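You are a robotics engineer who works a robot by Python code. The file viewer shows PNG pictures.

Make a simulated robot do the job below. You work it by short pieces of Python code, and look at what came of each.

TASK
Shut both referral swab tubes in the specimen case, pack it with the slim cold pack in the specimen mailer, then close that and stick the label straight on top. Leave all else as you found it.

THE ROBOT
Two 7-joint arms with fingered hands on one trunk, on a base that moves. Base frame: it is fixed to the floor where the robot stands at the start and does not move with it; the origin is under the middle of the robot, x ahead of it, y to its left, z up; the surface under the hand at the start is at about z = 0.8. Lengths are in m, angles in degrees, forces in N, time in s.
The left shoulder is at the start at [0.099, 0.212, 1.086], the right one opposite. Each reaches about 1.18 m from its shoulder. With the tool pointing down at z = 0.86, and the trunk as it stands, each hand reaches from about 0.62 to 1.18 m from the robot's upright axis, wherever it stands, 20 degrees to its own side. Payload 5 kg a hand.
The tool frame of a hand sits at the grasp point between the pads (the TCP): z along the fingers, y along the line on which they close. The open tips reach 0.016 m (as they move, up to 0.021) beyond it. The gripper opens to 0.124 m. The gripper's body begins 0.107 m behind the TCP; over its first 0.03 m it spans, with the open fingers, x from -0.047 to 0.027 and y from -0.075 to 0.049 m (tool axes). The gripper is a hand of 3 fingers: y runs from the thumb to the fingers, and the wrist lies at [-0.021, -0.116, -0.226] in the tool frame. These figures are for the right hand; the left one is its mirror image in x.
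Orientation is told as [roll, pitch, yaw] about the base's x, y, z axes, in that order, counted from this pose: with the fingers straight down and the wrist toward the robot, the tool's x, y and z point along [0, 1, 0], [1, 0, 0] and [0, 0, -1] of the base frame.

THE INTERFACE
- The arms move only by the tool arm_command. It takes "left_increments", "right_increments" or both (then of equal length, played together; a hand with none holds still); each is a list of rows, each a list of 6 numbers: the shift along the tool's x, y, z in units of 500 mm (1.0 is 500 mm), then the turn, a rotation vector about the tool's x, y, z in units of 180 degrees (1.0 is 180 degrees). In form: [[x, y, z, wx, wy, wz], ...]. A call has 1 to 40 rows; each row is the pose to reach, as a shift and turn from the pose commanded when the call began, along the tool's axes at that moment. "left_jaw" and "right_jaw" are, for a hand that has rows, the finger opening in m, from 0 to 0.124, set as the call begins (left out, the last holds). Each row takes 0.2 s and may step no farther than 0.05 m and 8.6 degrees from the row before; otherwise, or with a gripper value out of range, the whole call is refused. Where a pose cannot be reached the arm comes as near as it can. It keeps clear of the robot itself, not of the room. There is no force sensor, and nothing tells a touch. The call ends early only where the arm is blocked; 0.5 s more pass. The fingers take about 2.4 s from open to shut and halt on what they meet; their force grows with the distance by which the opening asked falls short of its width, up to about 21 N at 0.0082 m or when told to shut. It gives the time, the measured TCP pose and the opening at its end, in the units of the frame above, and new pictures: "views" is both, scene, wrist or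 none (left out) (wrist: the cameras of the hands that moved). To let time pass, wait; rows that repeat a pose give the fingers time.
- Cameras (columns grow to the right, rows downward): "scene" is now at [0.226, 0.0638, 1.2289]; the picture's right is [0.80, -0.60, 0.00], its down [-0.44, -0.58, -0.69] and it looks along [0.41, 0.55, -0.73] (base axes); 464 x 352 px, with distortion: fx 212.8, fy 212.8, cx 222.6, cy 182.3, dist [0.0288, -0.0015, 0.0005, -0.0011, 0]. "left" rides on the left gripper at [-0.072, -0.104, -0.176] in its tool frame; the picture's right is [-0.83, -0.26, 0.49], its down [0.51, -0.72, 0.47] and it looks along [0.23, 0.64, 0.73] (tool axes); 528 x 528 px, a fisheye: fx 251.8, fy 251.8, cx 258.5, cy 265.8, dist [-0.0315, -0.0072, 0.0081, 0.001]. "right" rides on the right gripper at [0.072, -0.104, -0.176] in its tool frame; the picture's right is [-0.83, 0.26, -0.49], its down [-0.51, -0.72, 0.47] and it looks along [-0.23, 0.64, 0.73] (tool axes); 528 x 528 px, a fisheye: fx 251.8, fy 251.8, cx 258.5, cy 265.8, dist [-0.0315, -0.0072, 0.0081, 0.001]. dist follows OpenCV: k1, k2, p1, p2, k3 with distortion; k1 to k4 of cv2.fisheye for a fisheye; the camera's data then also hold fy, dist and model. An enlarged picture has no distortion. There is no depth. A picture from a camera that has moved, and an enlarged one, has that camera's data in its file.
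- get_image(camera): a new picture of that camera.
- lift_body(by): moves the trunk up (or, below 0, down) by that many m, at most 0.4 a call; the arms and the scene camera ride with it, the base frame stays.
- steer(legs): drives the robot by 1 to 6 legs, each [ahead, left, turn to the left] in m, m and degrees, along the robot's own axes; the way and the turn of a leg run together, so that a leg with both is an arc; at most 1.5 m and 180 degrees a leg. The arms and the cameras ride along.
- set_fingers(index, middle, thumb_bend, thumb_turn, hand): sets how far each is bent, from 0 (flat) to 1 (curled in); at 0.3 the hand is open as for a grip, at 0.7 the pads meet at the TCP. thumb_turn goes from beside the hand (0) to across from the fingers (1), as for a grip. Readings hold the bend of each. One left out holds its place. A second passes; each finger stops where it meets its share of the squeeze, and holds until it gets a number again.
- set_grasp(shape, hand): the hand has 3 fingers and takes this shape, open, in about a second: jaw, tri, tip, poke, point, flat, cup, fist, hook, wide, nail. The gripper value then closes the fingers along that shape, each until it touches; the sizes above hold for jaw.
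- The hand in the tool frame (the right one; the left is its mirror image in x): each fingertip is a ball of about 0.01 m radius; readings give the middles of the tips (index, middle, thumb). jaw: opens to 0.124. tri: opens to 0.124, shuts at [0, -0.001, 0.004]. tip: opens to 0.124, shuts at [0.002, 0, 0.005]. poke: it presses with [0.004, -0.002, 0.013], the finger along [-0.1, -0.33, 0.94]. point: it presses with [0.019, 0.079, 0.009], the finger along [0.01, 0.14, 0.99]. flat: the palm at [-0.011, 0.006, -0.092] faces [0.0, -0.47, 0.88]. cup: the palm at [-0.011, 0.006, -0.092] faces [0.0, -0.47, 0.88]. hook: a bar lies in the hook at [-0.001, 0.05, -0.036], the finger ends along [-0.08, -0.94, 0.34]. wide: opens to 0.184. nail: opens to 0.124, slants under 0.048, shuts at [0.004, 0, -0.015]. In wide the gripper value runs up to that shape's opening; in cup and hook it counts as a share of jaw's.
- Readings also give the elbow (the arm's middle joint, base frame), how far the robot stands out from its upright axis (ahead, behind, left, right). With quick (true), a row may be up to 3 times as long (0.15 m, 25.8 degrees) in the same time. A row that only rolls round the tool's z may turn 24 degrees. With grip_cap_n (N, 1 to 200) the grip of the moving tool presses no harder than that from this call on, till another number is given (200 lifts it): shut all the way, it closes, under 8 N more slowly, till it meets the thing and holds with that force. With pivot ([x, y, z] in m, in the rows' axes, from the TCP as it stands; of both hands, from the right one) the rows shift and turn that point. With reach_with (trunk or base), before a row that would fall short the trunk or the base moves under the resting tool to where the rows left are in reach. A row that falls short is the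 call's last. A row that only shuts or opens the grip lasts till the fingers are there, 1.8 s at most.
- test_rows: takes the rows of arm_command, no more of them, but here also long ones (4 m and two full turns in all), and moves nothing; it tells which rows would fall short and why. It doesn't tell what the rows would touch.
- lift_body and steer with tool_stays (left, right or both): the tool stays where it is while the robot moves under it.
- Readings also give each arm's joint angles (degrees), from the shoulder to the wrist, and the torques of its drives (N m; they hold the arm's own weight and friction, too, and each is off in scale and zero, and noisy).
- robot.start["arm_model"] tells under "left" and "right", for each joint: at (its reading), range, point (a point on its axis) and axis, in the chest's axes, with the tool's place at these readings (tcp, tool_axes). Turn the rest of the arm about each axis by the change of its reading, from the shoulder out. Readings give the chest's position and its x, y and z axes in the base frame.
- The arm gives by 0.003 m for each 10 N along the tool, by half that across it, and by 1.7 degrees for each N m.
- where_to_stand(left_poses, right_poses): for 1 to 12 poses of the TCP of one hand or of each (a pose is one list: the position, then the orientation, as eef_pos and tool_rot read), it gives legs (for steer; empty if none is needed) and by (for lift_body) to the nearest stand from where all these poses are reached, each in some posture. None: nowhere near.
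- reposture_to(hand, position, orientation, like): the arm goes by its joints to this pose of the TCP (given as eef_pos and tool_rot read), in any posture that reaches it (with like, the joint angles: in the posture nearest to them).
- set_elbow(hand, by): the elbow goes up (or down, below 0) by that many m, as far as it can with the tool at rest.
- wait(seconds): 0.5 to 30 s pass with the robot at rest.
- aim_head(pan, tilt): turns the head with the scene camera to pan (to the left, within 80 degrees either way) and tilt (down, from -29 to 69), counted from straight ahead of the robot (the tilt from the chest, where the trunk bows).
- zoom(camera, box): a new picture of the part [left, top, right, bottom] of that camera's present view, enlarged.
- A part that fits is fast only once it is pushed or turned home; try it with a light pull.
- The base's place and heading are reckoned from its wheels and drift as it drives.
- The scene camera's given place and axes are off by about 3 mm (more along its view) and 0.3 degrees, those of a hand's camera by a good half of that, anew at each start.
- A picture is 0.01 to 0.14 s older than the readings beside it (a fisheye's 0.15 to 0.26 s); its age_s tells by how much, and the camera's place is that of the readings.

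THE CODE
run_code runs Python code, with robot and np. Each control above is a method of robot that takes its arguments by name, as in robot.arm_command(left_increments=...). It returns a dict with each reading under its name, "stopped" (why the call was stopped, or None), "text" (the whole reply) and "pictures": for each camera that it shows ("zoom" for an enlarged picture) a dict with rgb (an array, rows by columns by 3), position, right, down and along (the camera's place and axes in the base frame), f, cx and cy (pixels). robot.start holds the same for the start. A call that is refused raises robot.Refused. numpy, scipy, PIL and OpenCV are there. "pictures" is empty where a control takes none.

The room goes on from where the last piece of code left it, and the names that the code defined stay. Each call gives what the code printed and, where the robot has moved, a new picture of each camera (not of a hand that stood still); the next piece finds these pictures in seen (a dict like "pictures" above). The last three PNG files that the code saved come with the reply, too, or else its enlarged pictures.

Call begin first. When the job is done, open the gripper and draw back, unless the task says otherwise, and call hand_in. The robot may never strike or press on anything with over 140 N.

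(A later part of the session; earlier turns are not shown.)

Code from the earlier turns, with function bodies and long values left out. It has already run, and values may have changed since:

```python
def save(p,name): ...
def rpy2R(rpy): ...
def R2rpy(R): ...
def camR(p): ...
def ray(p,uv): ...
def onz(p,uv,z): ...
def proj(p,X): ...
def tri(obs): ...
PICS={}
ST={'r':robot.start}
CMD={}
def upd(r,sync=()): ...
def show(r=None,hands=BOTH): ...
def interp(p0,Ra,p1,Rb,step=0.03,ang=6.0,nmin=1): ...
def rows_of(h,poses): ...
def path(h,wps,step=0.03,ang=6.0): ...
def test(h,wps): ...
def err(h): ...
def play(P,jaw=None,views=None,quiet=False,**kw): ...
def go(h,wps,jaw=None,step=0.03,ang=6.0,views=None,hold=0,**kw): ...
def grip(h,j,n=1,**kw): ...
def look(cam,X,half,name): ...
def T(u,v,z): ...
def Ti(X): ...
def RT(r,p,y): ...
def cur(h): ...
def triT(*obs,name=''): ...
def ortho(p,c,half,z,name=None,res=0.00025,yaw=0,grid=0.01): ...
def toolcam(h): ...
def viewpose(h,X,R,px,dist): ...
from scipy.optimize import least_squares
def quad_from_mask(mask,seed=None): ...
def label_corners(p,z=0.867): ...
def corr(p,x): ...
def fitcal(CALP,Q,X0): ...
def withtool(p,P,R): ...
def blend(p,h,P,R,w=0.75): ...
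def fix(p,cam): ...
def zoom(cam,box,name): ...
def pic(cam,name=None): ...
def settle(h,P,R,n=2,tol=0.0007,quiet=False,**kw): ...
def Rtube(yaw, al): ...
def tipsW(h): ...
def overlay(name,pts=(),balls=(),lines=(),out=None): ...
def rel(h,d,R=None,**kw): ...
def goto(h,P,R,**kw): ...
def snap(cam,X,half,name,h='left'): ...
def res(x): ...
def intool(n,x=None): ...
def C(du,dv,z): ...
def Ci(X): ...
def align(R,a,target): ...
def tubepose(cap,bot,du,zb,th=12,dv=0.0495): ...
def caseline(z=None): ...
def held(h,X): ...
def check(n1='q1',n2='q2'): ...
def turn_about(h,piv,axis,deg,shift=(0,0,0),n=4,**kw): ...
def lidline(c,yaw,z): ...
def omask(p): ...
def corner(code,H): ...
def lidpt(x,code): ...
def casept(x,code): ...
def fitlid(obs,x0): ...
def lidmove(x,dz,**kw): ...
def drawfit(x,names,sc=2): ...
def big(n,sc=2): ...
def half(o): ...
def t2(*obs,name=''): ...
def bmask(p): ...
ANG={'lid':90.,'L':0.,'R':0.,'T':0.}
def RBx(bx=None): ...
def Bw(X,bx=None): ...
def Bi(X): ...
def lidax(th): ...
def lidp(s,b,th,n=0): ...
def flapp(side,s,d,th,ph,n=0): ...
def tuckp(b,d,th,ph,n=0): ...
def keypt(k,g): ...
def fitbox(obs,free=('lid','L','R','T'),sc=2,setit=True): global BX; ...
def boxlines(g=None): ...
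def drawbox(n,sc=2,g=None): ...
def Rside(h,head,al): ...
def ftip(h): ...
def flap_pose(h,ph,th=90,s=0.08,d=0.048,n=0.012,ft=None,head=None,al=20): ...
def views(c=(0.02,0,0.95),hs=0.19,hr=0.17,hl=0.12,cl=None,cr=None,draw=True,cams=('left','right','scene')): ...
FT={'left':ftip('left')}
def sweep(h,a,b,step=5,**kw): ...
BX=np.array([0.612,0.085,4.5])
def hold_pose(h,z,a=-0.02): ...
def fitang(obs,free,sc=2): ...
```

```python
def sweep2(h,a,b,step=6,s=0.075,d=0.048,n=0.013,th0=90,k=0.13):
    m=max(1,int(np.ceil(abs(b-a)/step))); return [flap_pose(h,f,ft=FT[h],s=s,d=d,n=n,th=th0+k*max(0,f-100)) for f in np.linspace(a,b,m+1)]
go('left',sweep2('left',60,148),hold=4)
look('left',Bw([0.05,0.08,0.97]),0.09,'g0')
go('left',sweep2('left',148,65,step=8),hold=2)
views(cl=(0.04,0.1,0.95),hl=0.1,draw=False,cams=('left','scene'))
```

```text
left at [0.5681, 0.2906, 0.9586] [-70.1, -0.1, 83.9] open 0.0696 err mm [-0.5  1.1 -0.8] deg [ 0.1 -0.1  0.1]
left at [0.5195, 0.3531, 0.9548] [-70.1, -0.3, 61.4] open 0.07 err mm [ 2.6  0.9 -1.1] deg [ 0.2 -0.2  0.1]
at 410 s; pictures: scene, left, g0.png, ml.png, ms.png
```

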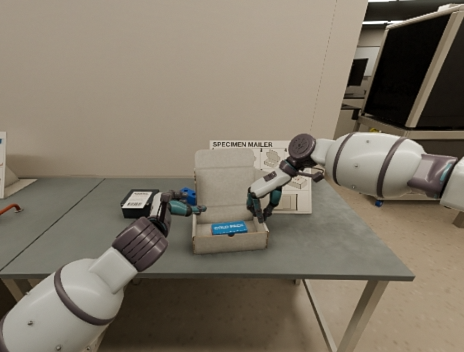

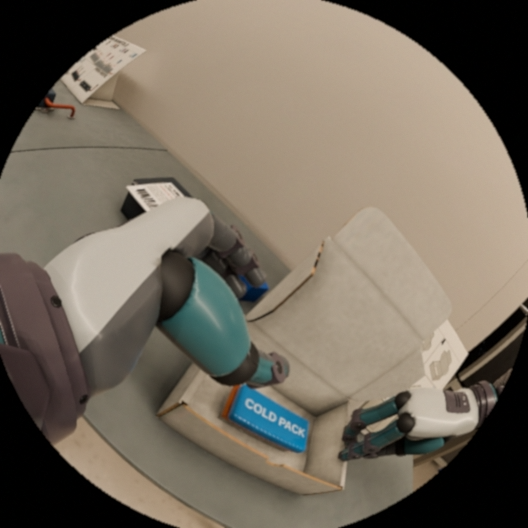

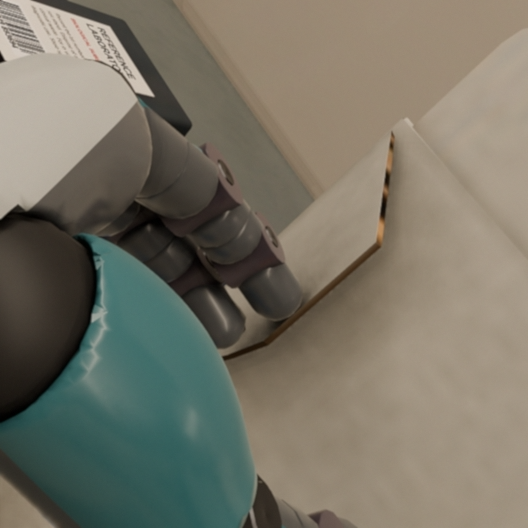

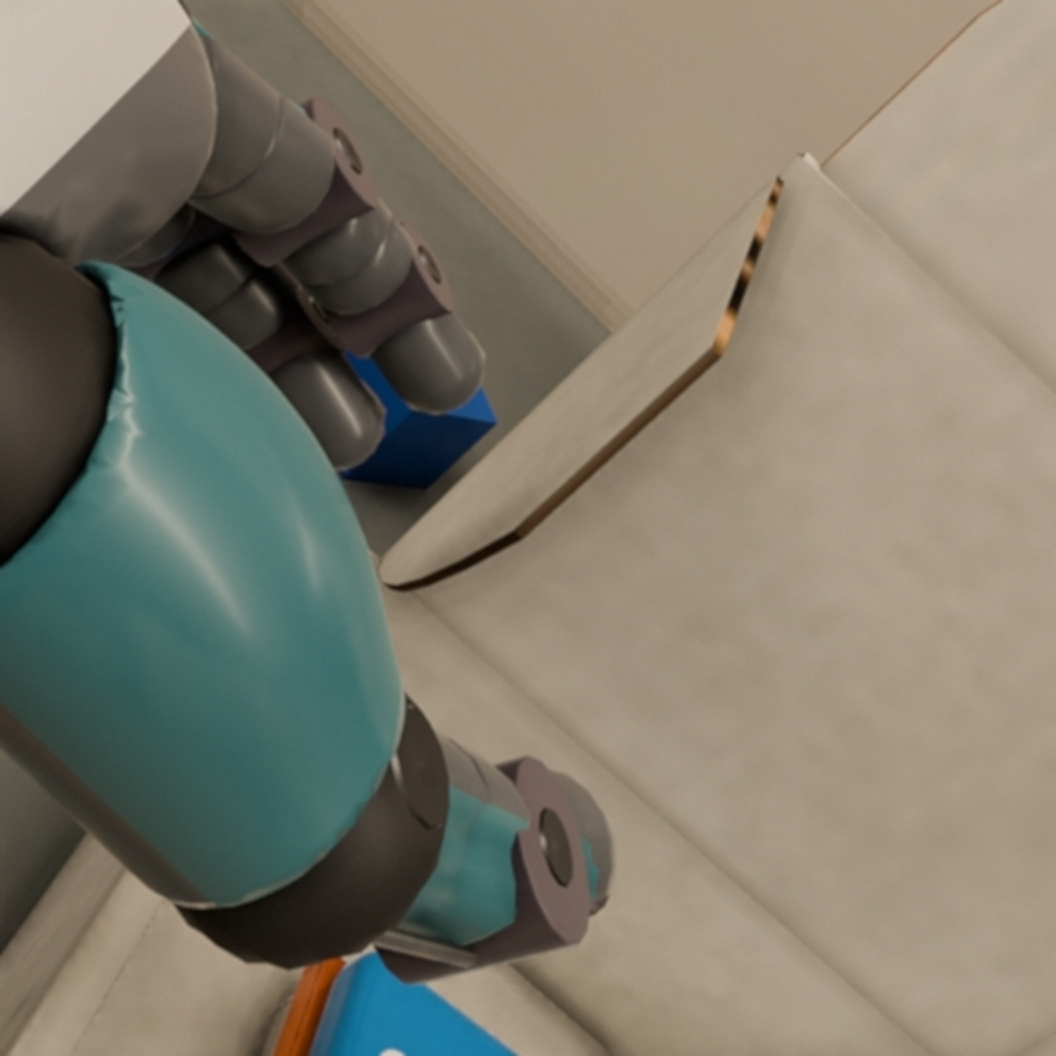

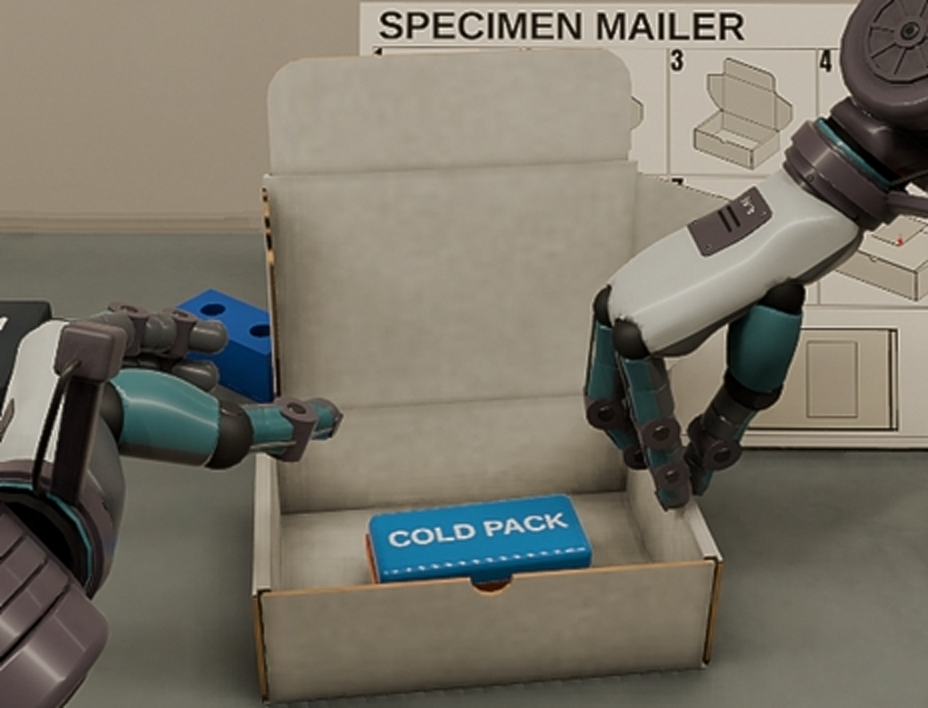

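```python
fitbox({'ml':{'tipL':[718,355],'lidL':[804,155],'lowL':[518,538]},'ms':{'ftL':[252,592],'ftR':[723,559],'fbR':[709,665],'fbL':[264,701],'lidL':[265,177],'lidR':[636,161],'tipL':[270,262]}},free=('lid','L'))
fitang({'g0':{'tipL':[380,247],'lidL':[407,119],'lowL':[268,342]}},('lid','L'),sc=1)
```

```text
box [0.6137 0.0867 5.7294] {'lid': 98.4, 'L': 94.5, 'R': 0.0, 'T': 0.0} rms mm 1.0 max 2.3
{'lid': np.float64(102.3), 'L': np.float64(134.9)} res mm [ 1.8 -1.5 -2.2  0.8 -1.1  1.1]
at 410 s; pictures: none, as the robot has not moved
```

```python
p0,Ra=CMD['left']
go('left',[(p0-Ra[:,2]*0.09+[0,0,0.0],Ra)],quiet=True)
rel('right',[0,0,0.07],step=0.01,quiet=True)
PH_,RH_=hold_pose('left',0.905,a=-0.035)
wl=[(PH_+RBx()@[-0.06,0.06,0.08],RH_),(PH_+[0,0,0.05],RH_)]
print(test('left',wl+[(PH_,RH_)]))
grip('right',0.07,3,quiet=True); FT['right']=ftip('right')
Pa,Ra_=flap_pose('right',0,th=98,d=0.14,n=0.025,ft=FT['right']); Pb,_=flap_pose('right',0,th=98,n=0.02,ft=FT['right'])
wr=[(Bw([-0.04,-0.22,1.0]),None),(Bw([-0.02,-0.28,1.0]),Ra_),(Pa,Ra_),(Pb,Ra_)]
print(test('right',wr+[flap_pose('right',f,ft=FT['right']) for f in (0,30,60,90,130,150)]))
print('knuckle',Ti(Pb+Ra_@[0,0.085,-0.045]),'tip',Ti(Pb+Ra_@FT['right']))
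a=triT(('d3',[0,0]),('d1',[0,0]),name='dummy') if False else None
look('scene',T(0.8,-0.05,0.95),0.25,'g1'); look('right',T(0.82,-0.1,0.9),0.16,'g2')
```

```text
every row is in reach
left fingertips at the last pose, as now bent (base frame): [[0.503, 0.298, 0.899], [0.525, 0.305, 0.899], [0.478, 0.385, 0.9]]
every row is in reach
right fingertips at the last pose, as now bent (base frame): [[0.638, 0.198, 0.969], [0.633, 0.191, 0.946], [0.565, 0.251, 0.961]]
knuckle [ 0.7684 -0.1098  0.9727] tip [ 0.7356 -0.0579  0.9524]
at 416 s; pictures: scene, right, left, g1.png, g2.png
```

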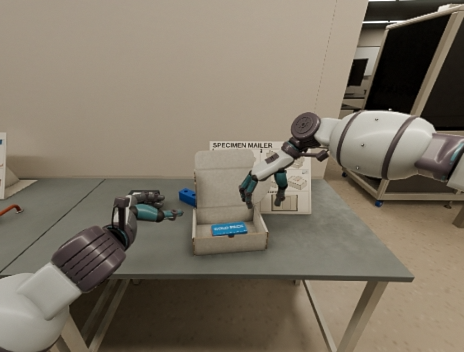

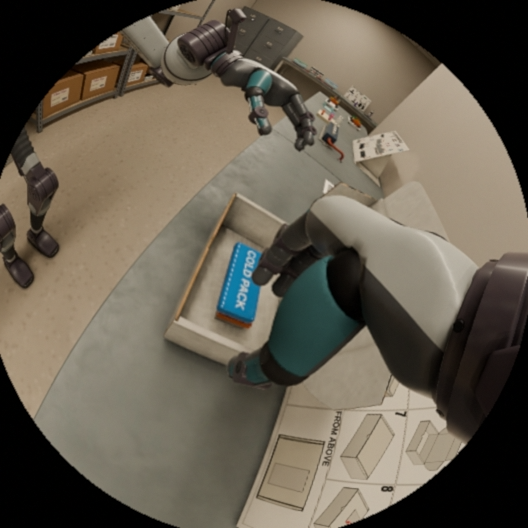

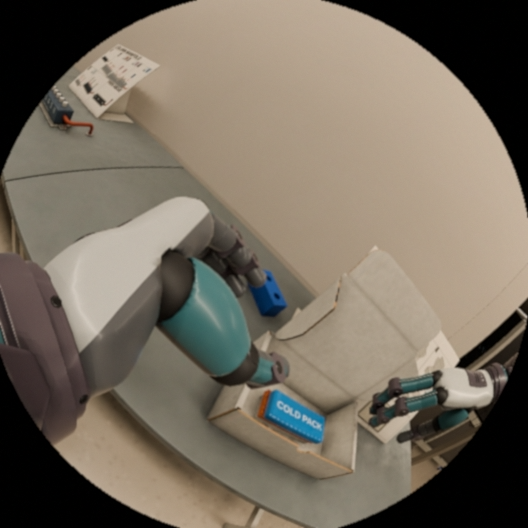

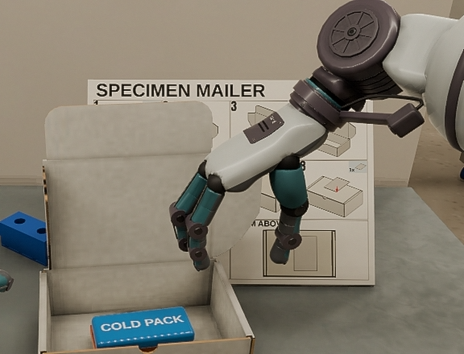

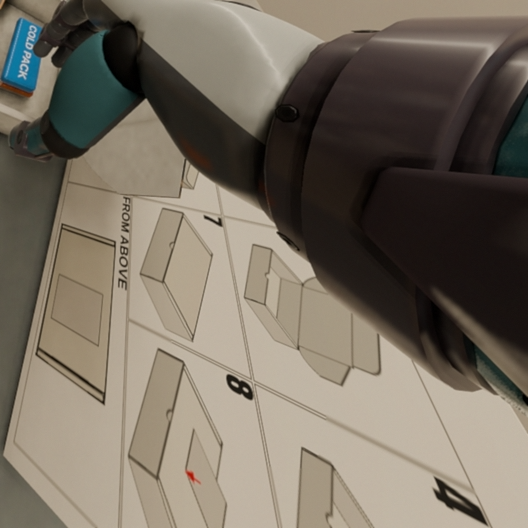

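```python
pb=triT(('r3',[259,243]),('s3',[353,152]),name='poster bottom right'); pt=triT(('r3',[333,136]),('s3',[363,70]),name='top right'); pl=triT(('r3',[178,49]),('s3',[250,70]),name='top left')
pn=np.cross(pt-pb,pl-pt); pn/=np.linalg.norm(pn); pn*=-np.sign(pn[0]); print(pn)
def posterdist(X): return (Ti(X)-pb)@pn
print(posterdist(Pb+Ra_@[0,0.085,-0.045]),posterdist(Pb+Ra_@[-0.03,0.08,-0.03]),posterdist(Pa+Ra_@[-0.03,0.08,-0.03]))
```

```text
poster bottom right [ 0.7432 -0.256   0.8057] [0.0017, 0.0017]
top right [ 0.886  -0.2492  1.0636] [0.0006, 0.0006]
top left [0.8895 0.161  1.0637] [0.0017, 0.0017]
[-0.8749  0.0074  0.4842]
0.05989049498917037 0.04756600182033614 0.034210284760413684
at 416 s; pictures: none, as the robot has not moved
```

```python
go('right',wr,hold=1)
go('left',wl,jaw=0.0,quiet=True); goto('left',PH_,RH_,step=0.012,hold=1); print(Bi(tipsW('left')),Bi(tipsW('right')))
look('left',Bw([-0.035,0.115,0.88]),0.06,'g0')
views(cr=(0.05,-0.05,0.94),hr=0.13,cams=('right','scene'))
```

```text
right at [0.68, 0.1301, 0.959] [70.1, -0.1, 6.0] open 0.07 err mm [-0.7 -2.3  1.7] deg [ 0.1 -0.1 -0.2]
left at [0.4961, 0.3431, 0.9045] [-0.2, 0.0, -68.7] open 0.0001 err mm [ 2.1 -0.2 -0.3] deg [-0.1  0.4  0.1]
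[[-0.04    0.1091  0.8993]
 [-0.0184  0.1134  0.9017]
 [-0.0316  0.1214  0.9011]] [[ 0.1058 -0.1536  0.9655]
 [ 0.105  -0.1621  0.9433]
 [ 0.0173 -0.1339  0.9584]]
at 431 s; pictures: scene, right, left, g0.png, mr.png, ms.png
```

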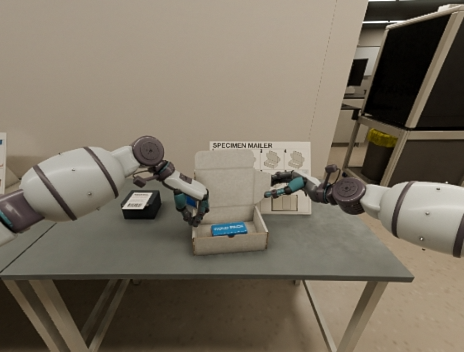

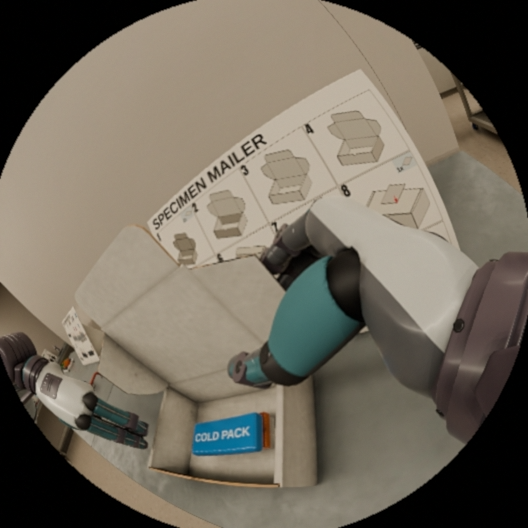

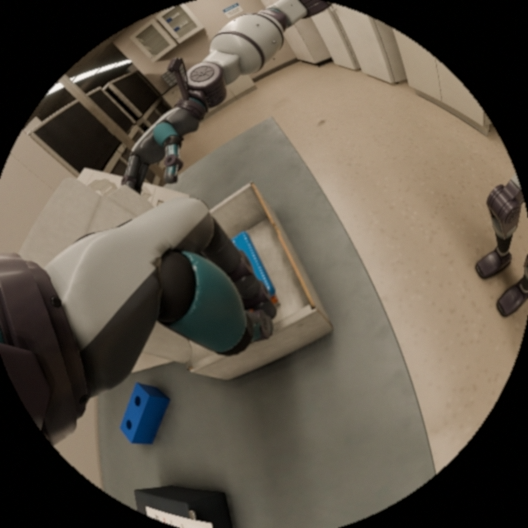

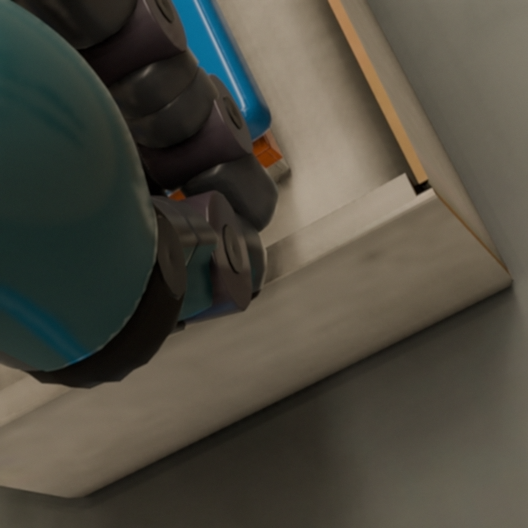

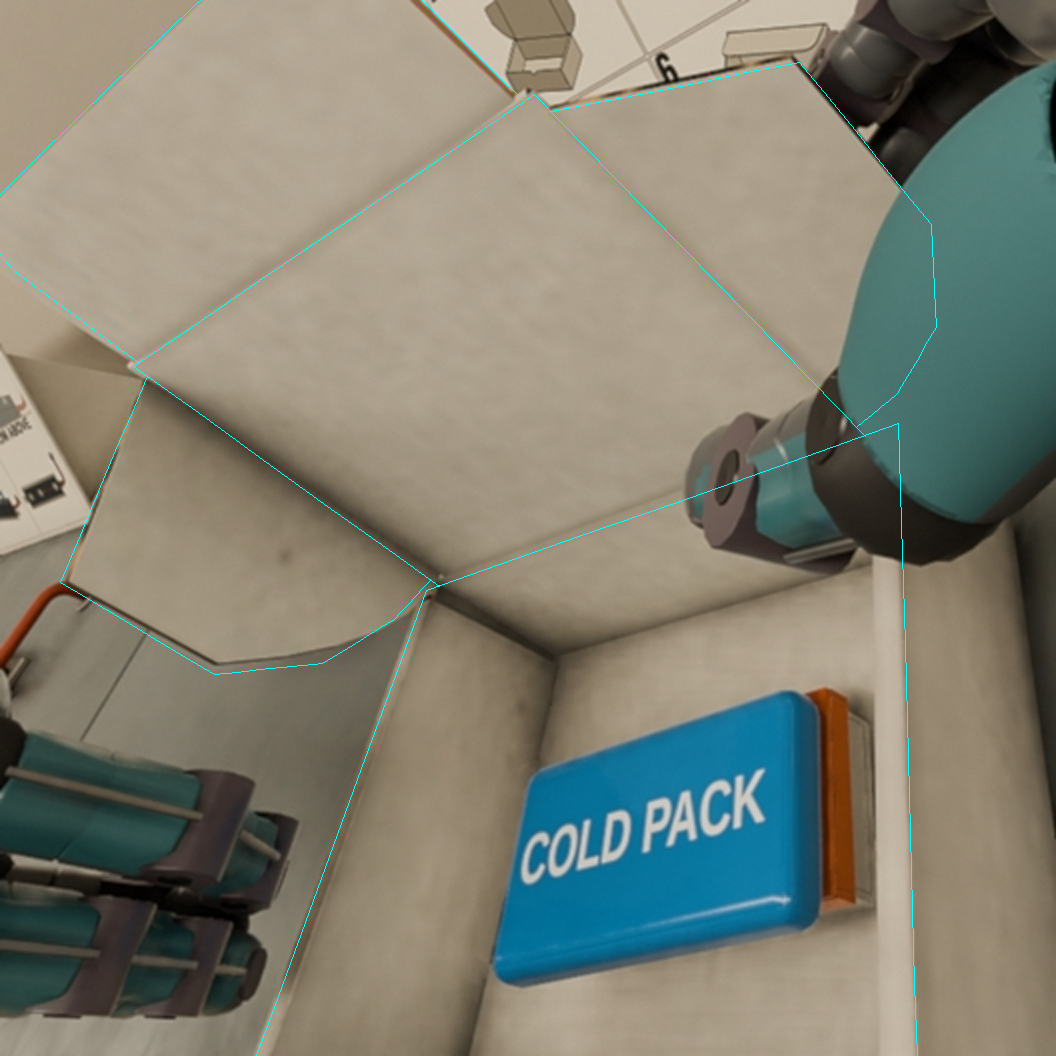

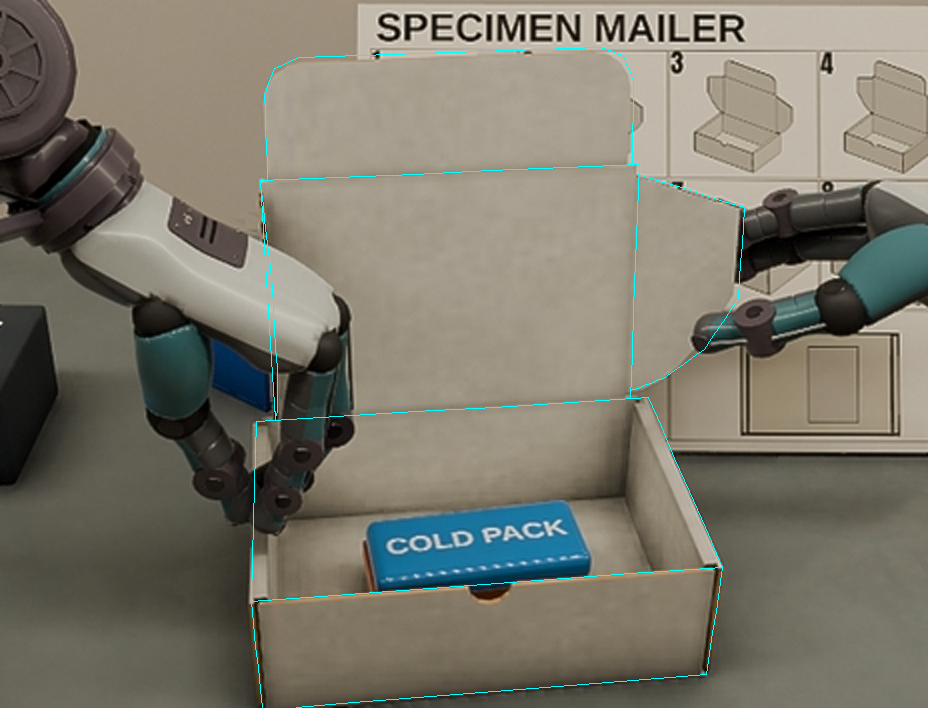

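```python
rel('left',[0,0,-0.015],step=0.004,hold=1)
for k in range(4):
    r=rel('left',[0,0,-0.003],hold=0)
    if err('left')[0][2]>0.007: break
print(Bi(tipsW('left')))
go('right',[flap_pose('right',f,ft=FT['right'],s=0.075,d=0.05,th=98-8*min(1,f/40)) for f in np.arange(0,66,5)],hold=1)
views(cr=(0.04,-0.08,0.95),hr=0.11,cams=('right','scene'),draw=False)
```

```text
left at [0.4958, 0.3427, 0.8911] [-0.1, 0.0, -68.7] open 0.0001 err mm [ 1.8 -0.6  1.3] deg [-0.1  0.3  0.1]
left at [0.4959, 0.3424, 0.8906] [0.1, -0.1, -68.7] open 0.0001 err mm [ 1.9 -0.9  3.8] deg [-0.1  0.1  0.1]
left at [0.4952, 0.342, 0.8882] [0.2, -0.2, -68.7] open 0.0001 err mm [ 1.2 -1.3  4.4] deg [-0.2 -0.1  0.1]
left at [0.4969, 0.341, 0.8876] [0.3, -0.2, -68.7] open 0.0001 err mm [ 2.9 -2.3  6.8] deg [-0.2 -0.2  0.1]
left at [0.4958, 0.3414, 0.8879] [0.4, -0.2, -68.8] open 0.0001 err mm [ 1.8 -1.9 10.1] deg [-0.1 -0.3  0. ]
[[-0.0406  0.1087  0.8836]
 [-0.0189  0.1138  0.8868]
 [-0.032   0.1209  0.8846]]
right at [0.6103, 0.1342, 0.9575] [70.0, 0.2, -16.5] open 0.0703 err mm [ 1.6 -4.7  1.6] deg [ 0.1  0.2 -0.2]
at 438 s; pictures: scene, right, left, mr.png, ms.png
```

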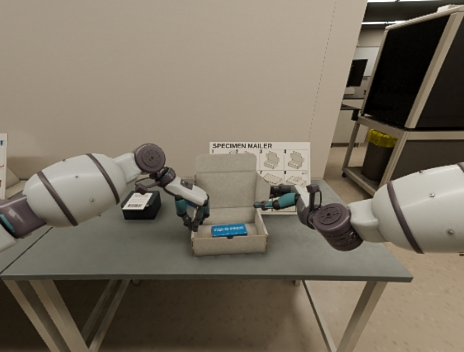

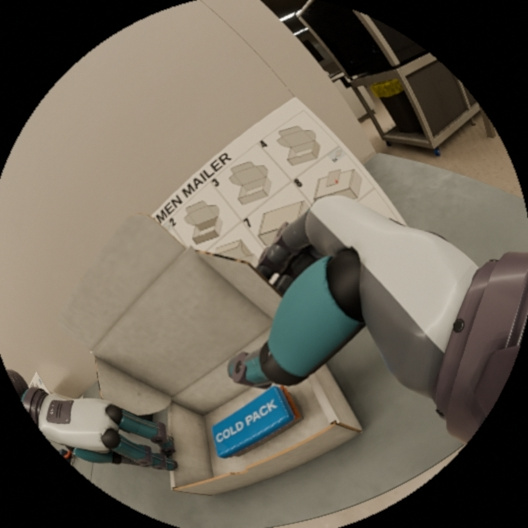

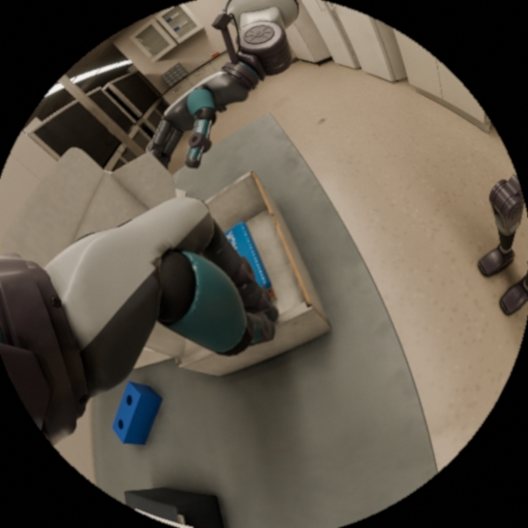

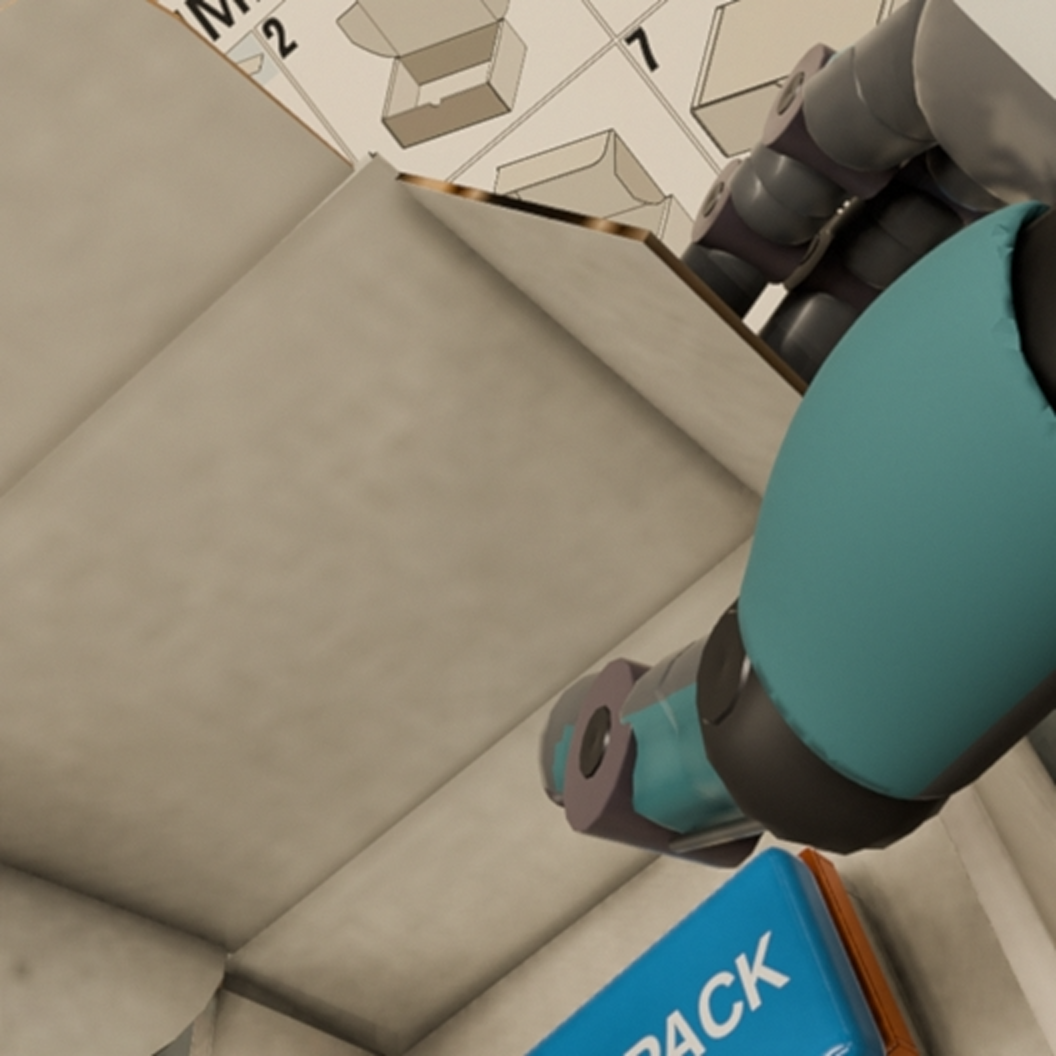

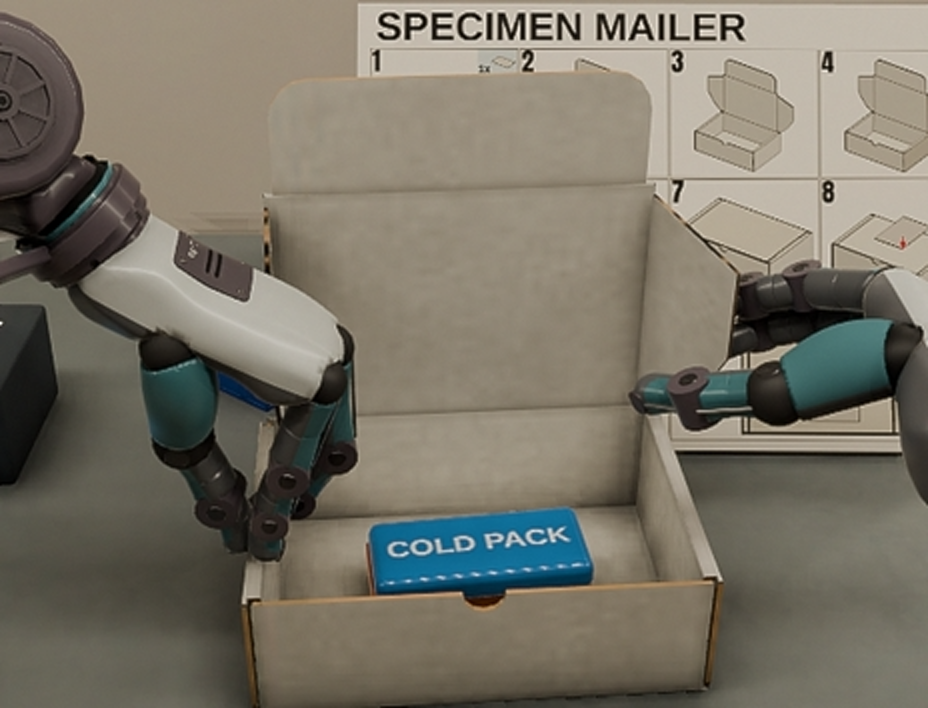

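```python
fitbox({'mr':{'tipR':[650,236],'lidR':[374,153],'itL':[222,985],'ifL':[400,1052]},'ms':{'ftL':[243,602],'ftR':[724,581],'fbR':[709,688],'lidL':[265,195],'lidR':[655,183],'tipR':[737,275]}},free=('lid','R'))
go('right',[flap_pose('right',f,ft=FT['right'],s=0.075,d=0.046,n=0.0125,th=np.interp(f,[55,100,150],[90,93,102])) for f in np.arange(60,151,6)],hold=4)
look('right',Bw([0.05,-0.08,0.97]),0.09,'g0')
go('right',[flap_pose('right',f,ft=FT['right'],s=0.075,d=0.046,n=0.0125,th=np.interp(f,[55,100,150],[95,97,102])) for f in np.arange(150,64,-8)],hold=2)
views(cr=(0.05,-0.08,0.95),hr=0.11,cams=('right','scene'),draw=False)
```

```text
box [0.6084 0.086  3.6199] {'lid': 90.2, 'L': 94.5, 'R': 56.6, 'T': 0.0} rms mm 0.9 max 1.9
right at [0.6026, 0.1369, 0.9558] [70.4, -0.1, -18.8] open 0.0706 err mm [ -4.4 -83.7  -5.5] deg [ 0.3 -0.3 22.1]
right at [0.6338, 0.0662, 0.9549] [70.3, -0.4, 1.9] open 0.0706 err mm [ 26.8 -77.7  -4.5] deg [ 0.2 -0.4 22. ]
at 443 s; pictures: scene, right, g0.png, mr.png, ms.png
```

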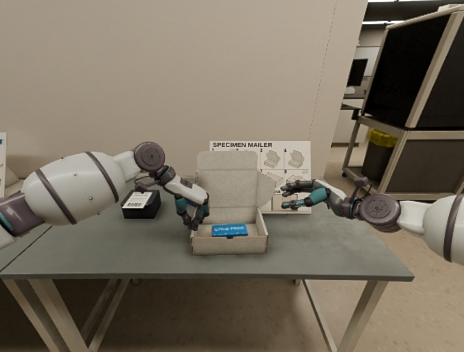

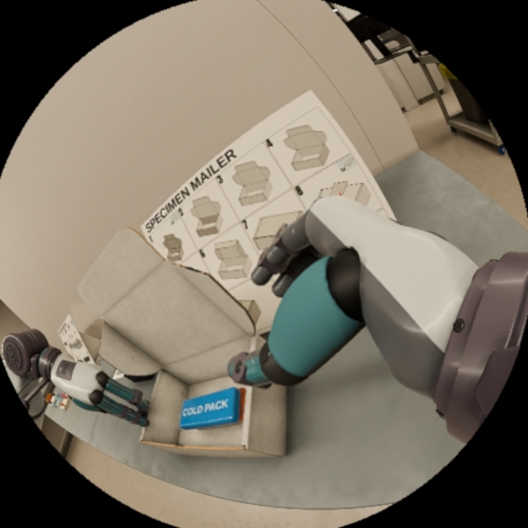

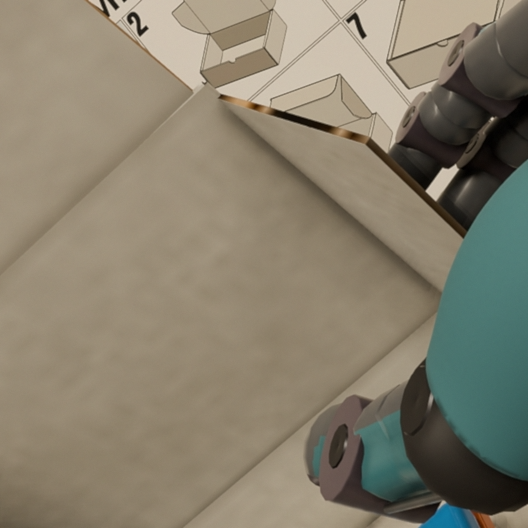

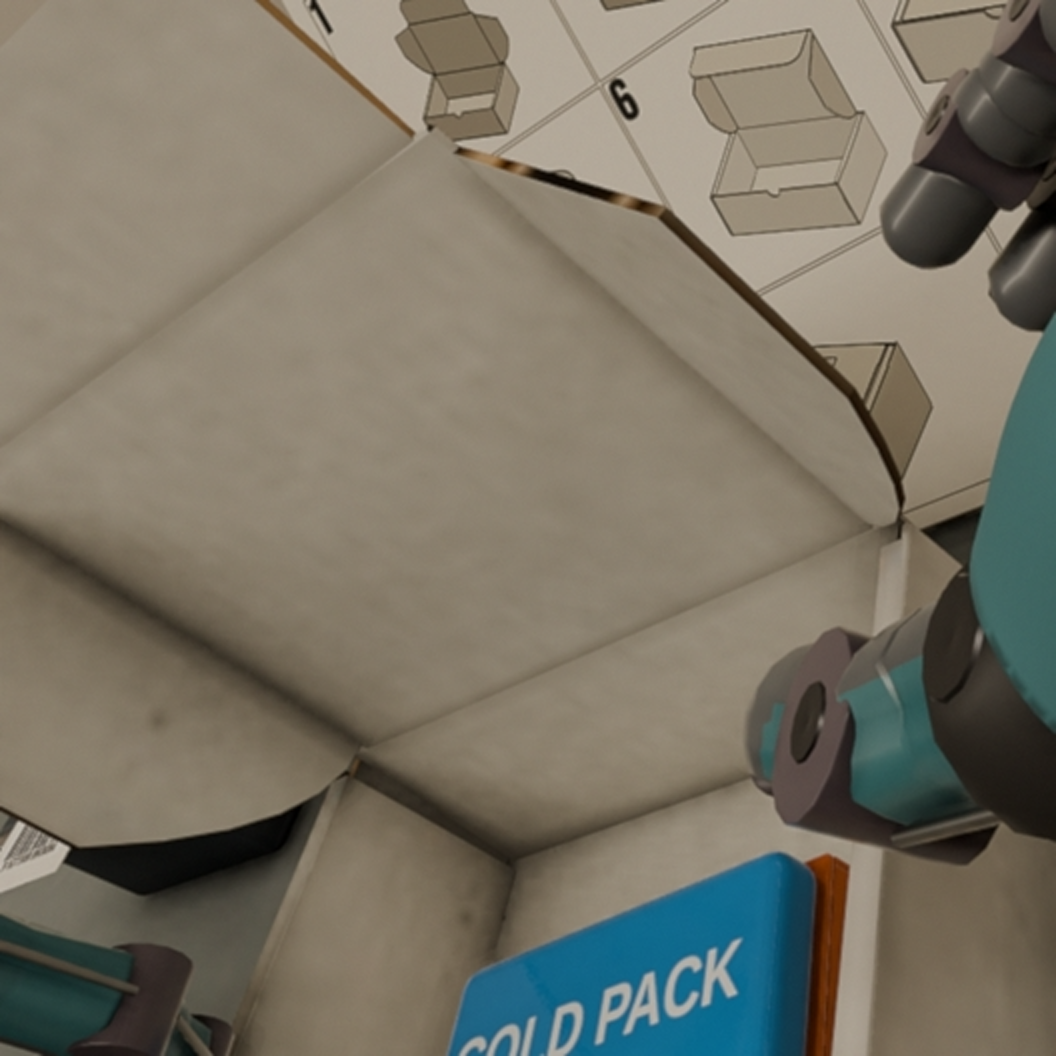

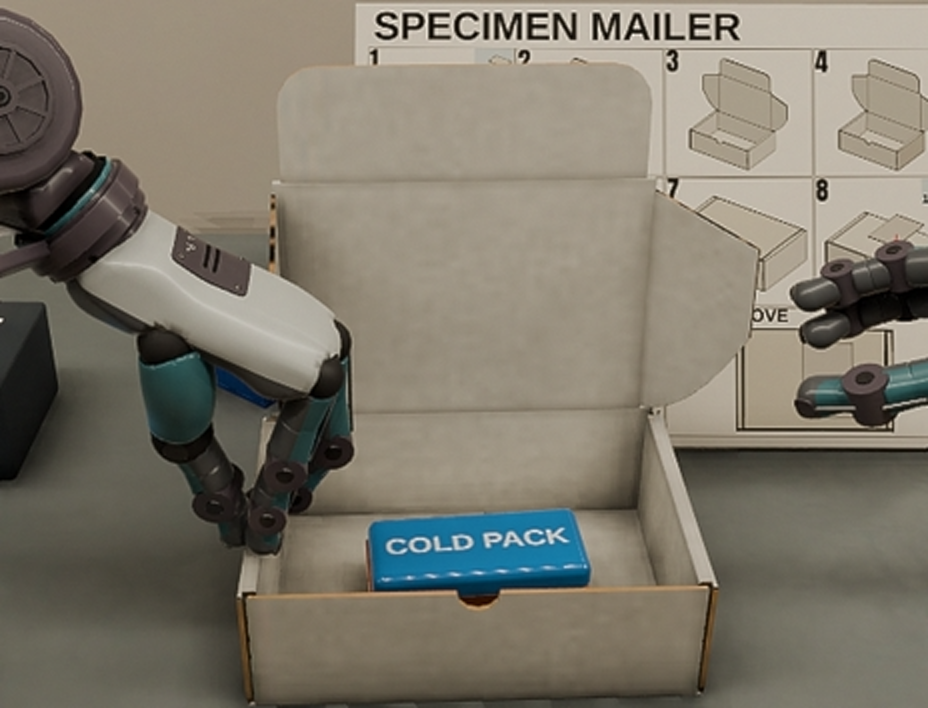

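```python
print(ST['r']['text'][:400]); show()
upd(ST['r'],['right'])
_play=play
class Short(Exception): pass
def play(P,jaw=None,views=None,quiet=False,**kw):
    n=max(len(v) for v in P.values()); P={h:list(v)+[v[-1]]*(n-len(v)) for h,v in P.items()}
    for i in range(0,n,40):
        r=_play({h:v[i:i+40] for h,v in P.items()},jaw if i==0 else None,views,quiet or i+40<n,**kw)
        bad=[h for h in P if np.linalg.norm(err(h)[0])>0.016 or np.linalg.norm(err(h)[1])>4]
        extra=[l for l in r['text'].split('\n') if 'short' in l or 'row' in l]
        if extra: print(extra)
        if bad or r['stopped'] or extra:
            upd(r,list(P)); show(); raise Short(str(r['stopped']))
    return r
fitbox({'mr':{'tipR':[662,212],'lidR':[430,127],'itL':[350,775],'ifL':[514,862],'lowR':[853,395],'lowL':[74,847]},'ms':{'ftL':[237,595],'ftR':[719,587],'fbR':[703,693],'lidL':[273,181],'lidR':[657,179],'tipR':[758,246]}},free=('lid','R','L'))
ps=[flap_pose('right',f,ft=FT['right'],s=0.075,d=0.046,n=0.0125,th=np.interp(f,[55,100,150],[90,93,102])) for f in np.arange(30,151,6)]
print(robot.test_rows(right_increments=rows_of('right',ps))['text'])
```

```text
clock: 442.7
left_eef_pos: [0.4961, 0.3412, 0.8865]
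left_tool_rot: [0.5, -0.1, -68.5]
left_opening: 0.0001
left_shape: jaw
left_bend: [0.7, 0.73, 0.7, 1.0]
left_fingertips: [[-0.0087, 0.0024, 0.0042], [0.0149, -0.0012, 0.0014], [0.0011, -0.0107, 0.0041]]
left_joint angles: [106.3, 40.1, -69.5, 88.0, 100.7, -70.2, -41.9]
left_joint torques: [37.99, 1.85, 7.65, 0.14, -0.76, 0.03, -0.15]
left_elbow: 
t 442.7 stopped None base [-0.2381, 0.0411, 15.6]
  left [0.4961, 0.3412, 0.8865] [0.5, -0.1, -68.5] open 0.0001 J [106.3, 40.1, -69.5, 88.0, 100.7, -70.2, -41.9] elb [0.0724, 0.6419, 1.0517]
  right [0.6338, 0.0662, 0.9549] [70.3, -0.4, 1.9] open 0.0706 J [120.0, 63.9, -103.3, 100.9, 124.6, 0.1, 38.5] elb [0.2445, -0.4737, 1.1282]
box [0.6036 0.0853 1.4829] {'lid': 96.6, 'L': 99.8, 'R': 32.9, 'T': 0.0} rms mm 1.0 max 2.9
every row is in reach
right fingertips at the last pose, as now bent (base frame): [[0.639, 0.193, 0.968], [0.633, 0.187, 0.945], [0.569, 0.252, 0.96]]
at 443 s; pictures: scene
```

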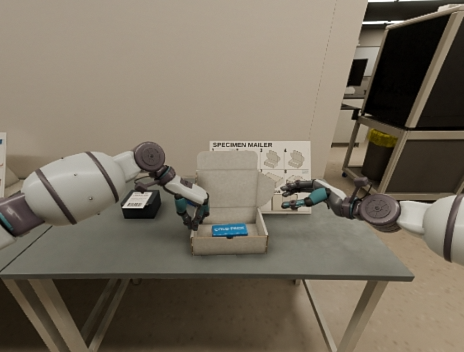

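```python
r=upd(robot.set_elbow(hand='right',by=-0.17)); show(hands=['right']); print(err('right'))
def rsw(a,b,step=6,ths=(90,93,102),d=0.046):
    m=max(1,int(np.ceil(abs(b-a)/step))); return [flap_pose('right',f,ft=FT['right'],s=0.075,d=d,n=0.0125,th=np.interp(f,[55,100,150],ths),head=-75+30*f/150) for f in np.linspace(a,b,m+1)]
go('right',[flap_pose('right',25,ft=FT['right'],s=0.075,d=0.048,n=0.018,th=96,head=-70)],step=0.015)
go('right',rsw(30,100),hold=0); show(hands=['right'])
go('right',rsw(100,152),hold=4); show(hands=['right'])
look('right',Bw([0.05,-0.08,0.97]),0.09,'g0')
go('right',rsw(152,65,step=8,ths=(95,97,102)),hold=2)
views(cr=(0.05,-0.08,0.95),hr=0.11,cams=('right','scene'),draw=False)
```

```text
t 445.8 stopped None base [-0.2382, 0.0411, 15.6]
  right [0.6337, 0.0685, 0.9555] [70.3, -0.4, 1.9] open 0.0706 J [75.5, 56.9, -43.8, 100.7, 80.6, -23.8, 63.8] elb [0.2043, -0.4556, 0.9655]
(array([-0.0001,  0.0023,  0.0006]), array([0., 0., 0.]))
right at [0.6368, 0.1157, 0.9556] [70.0, 0.1, -2.9] open 0.0706 err mm [-0.5  2.3 -0.3] deg [0.  0.1 0.1]
right at [0.5795, 0.1561, 0.9595] [70.3, 0.3, -18.0] open 0.0701 err mm [0.  0.3 1.2] deg [0.4 0.2 0. ]
t 450.0 stopped None base [-0.2381, 0.0411, 15.6]
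  right [0.5795, 0.1561, 0.9595] [70.3, 0.3, -18.0] open 0.0701 J [62.3, 38.7, -30.1, 118.1, 18.1, -50.8, 110.7] elb [0.1843, -0.3554, 0.8321]
right at [0.5935, 0.2092, 0.9601] [70.3, 0.2, -28.4] open 0.071 err mm [-3.1  0.4 -0.9] deg [0.4 0.  0. ]
t 453.1 stopped None base [-0.2381, 0.0411, 15.6]
  right [0.5935, 0.2092, 0.9601] [70.3, 0.2, -28.4] open 0.071 J [64.2, 26.1, -32.0, 115.8, 0.7, -62.7, 115.6] elb [0.1953, -0.2599, 0.7968]
right at [0.5981, 0.1304, 0.9585] [70.2, 0.0, -10.9] open 0.0708 err mm [-1.9  1.  -0.5] deg [ 0.2 -0.   0.1]
at 457 s; pictures: scene, right, g0.png, mr.png, ms.png
```

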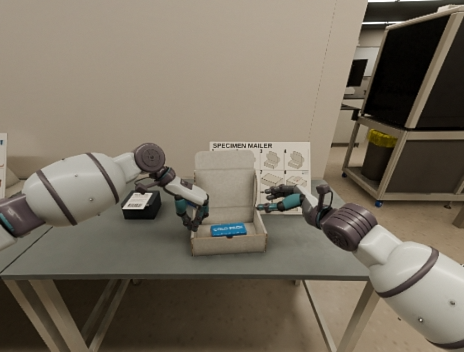

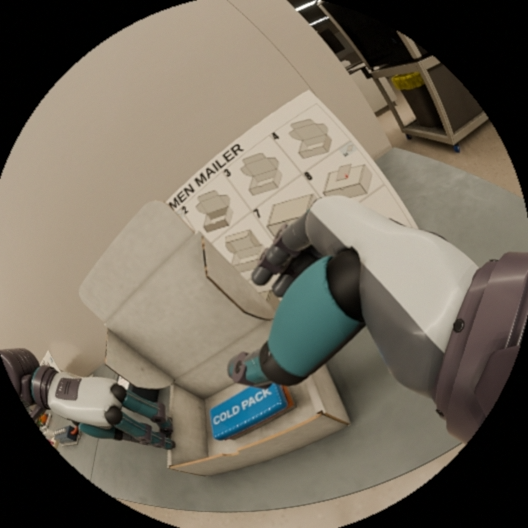

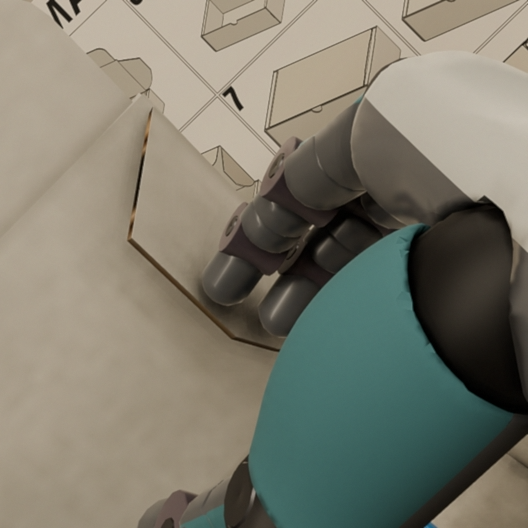

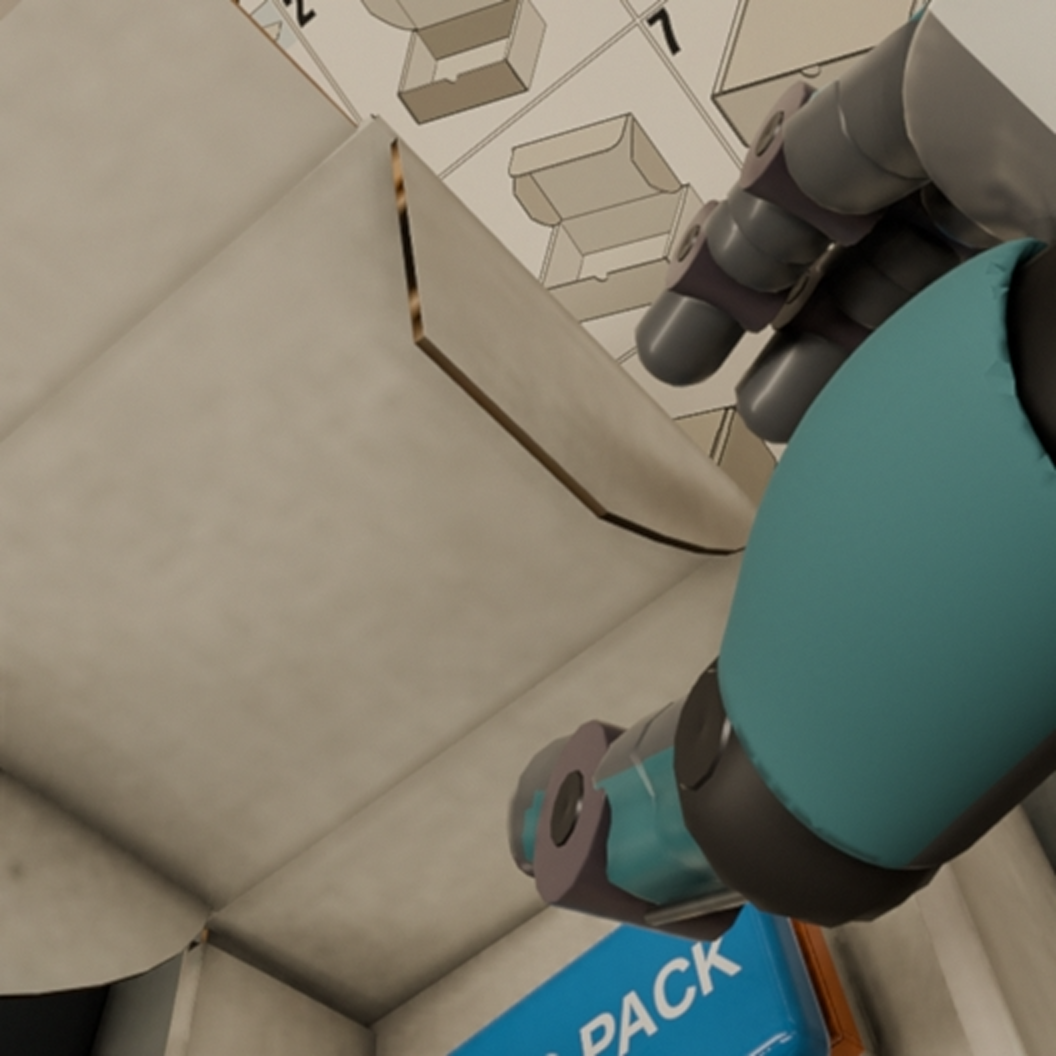

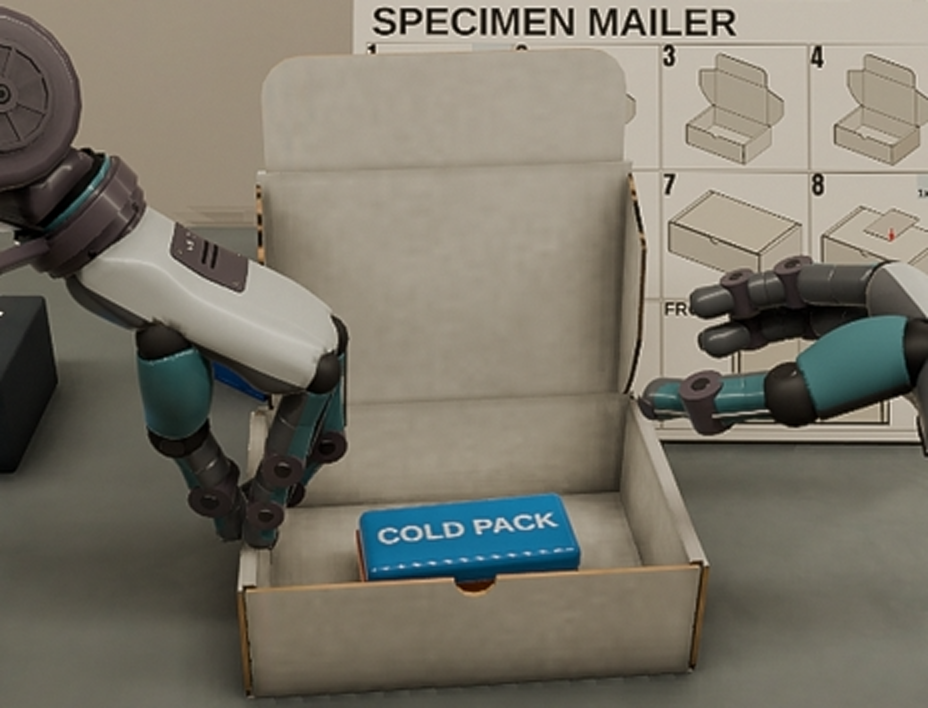

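```python
fitbox({'mr':{'tipR':[419,342],'lidR':[375,115],'itL':[205,945],'ifL':[371,1025],'lowR':[602,515]},'ms':{'ftL':[236,590],'ftR':[709,564],'fbR':[695,669],'fbL':[248,697],'lidL':[259,171],'lidR':[630,161],'tipR':[643,238]}},free=('lid','R'))
show()
```

```text
box [0.6092 0.0894 4.3712] {'lid': 100.1, 'L': 99.8, 'R': 95.2, 'T': 0.0} rms mm 1.0 max 2.6
t 456.8 stopped None base [-0.2381, 0.0411, 15.6]
  left [0.495, 0.3425, 0.8877] [0.3, -0.1, -68.7] open 0.0001 J [106.0, 40.0, -69.6, 87.8, 100.7, -70.0, -42.1] elb [0.0738, 0.6419, 1.0535]
  right [0.5981, 0.1304, 0.9585] [70.2, 0.0, -10.9] open 0.0708 J [65.1, 45.5, -32.0, 113.3, 32.9, -40.3, 102.4] elb [0.1947, -0.3984, 0.874]
at 457 s; pictures: none, as the robot has not moved
```

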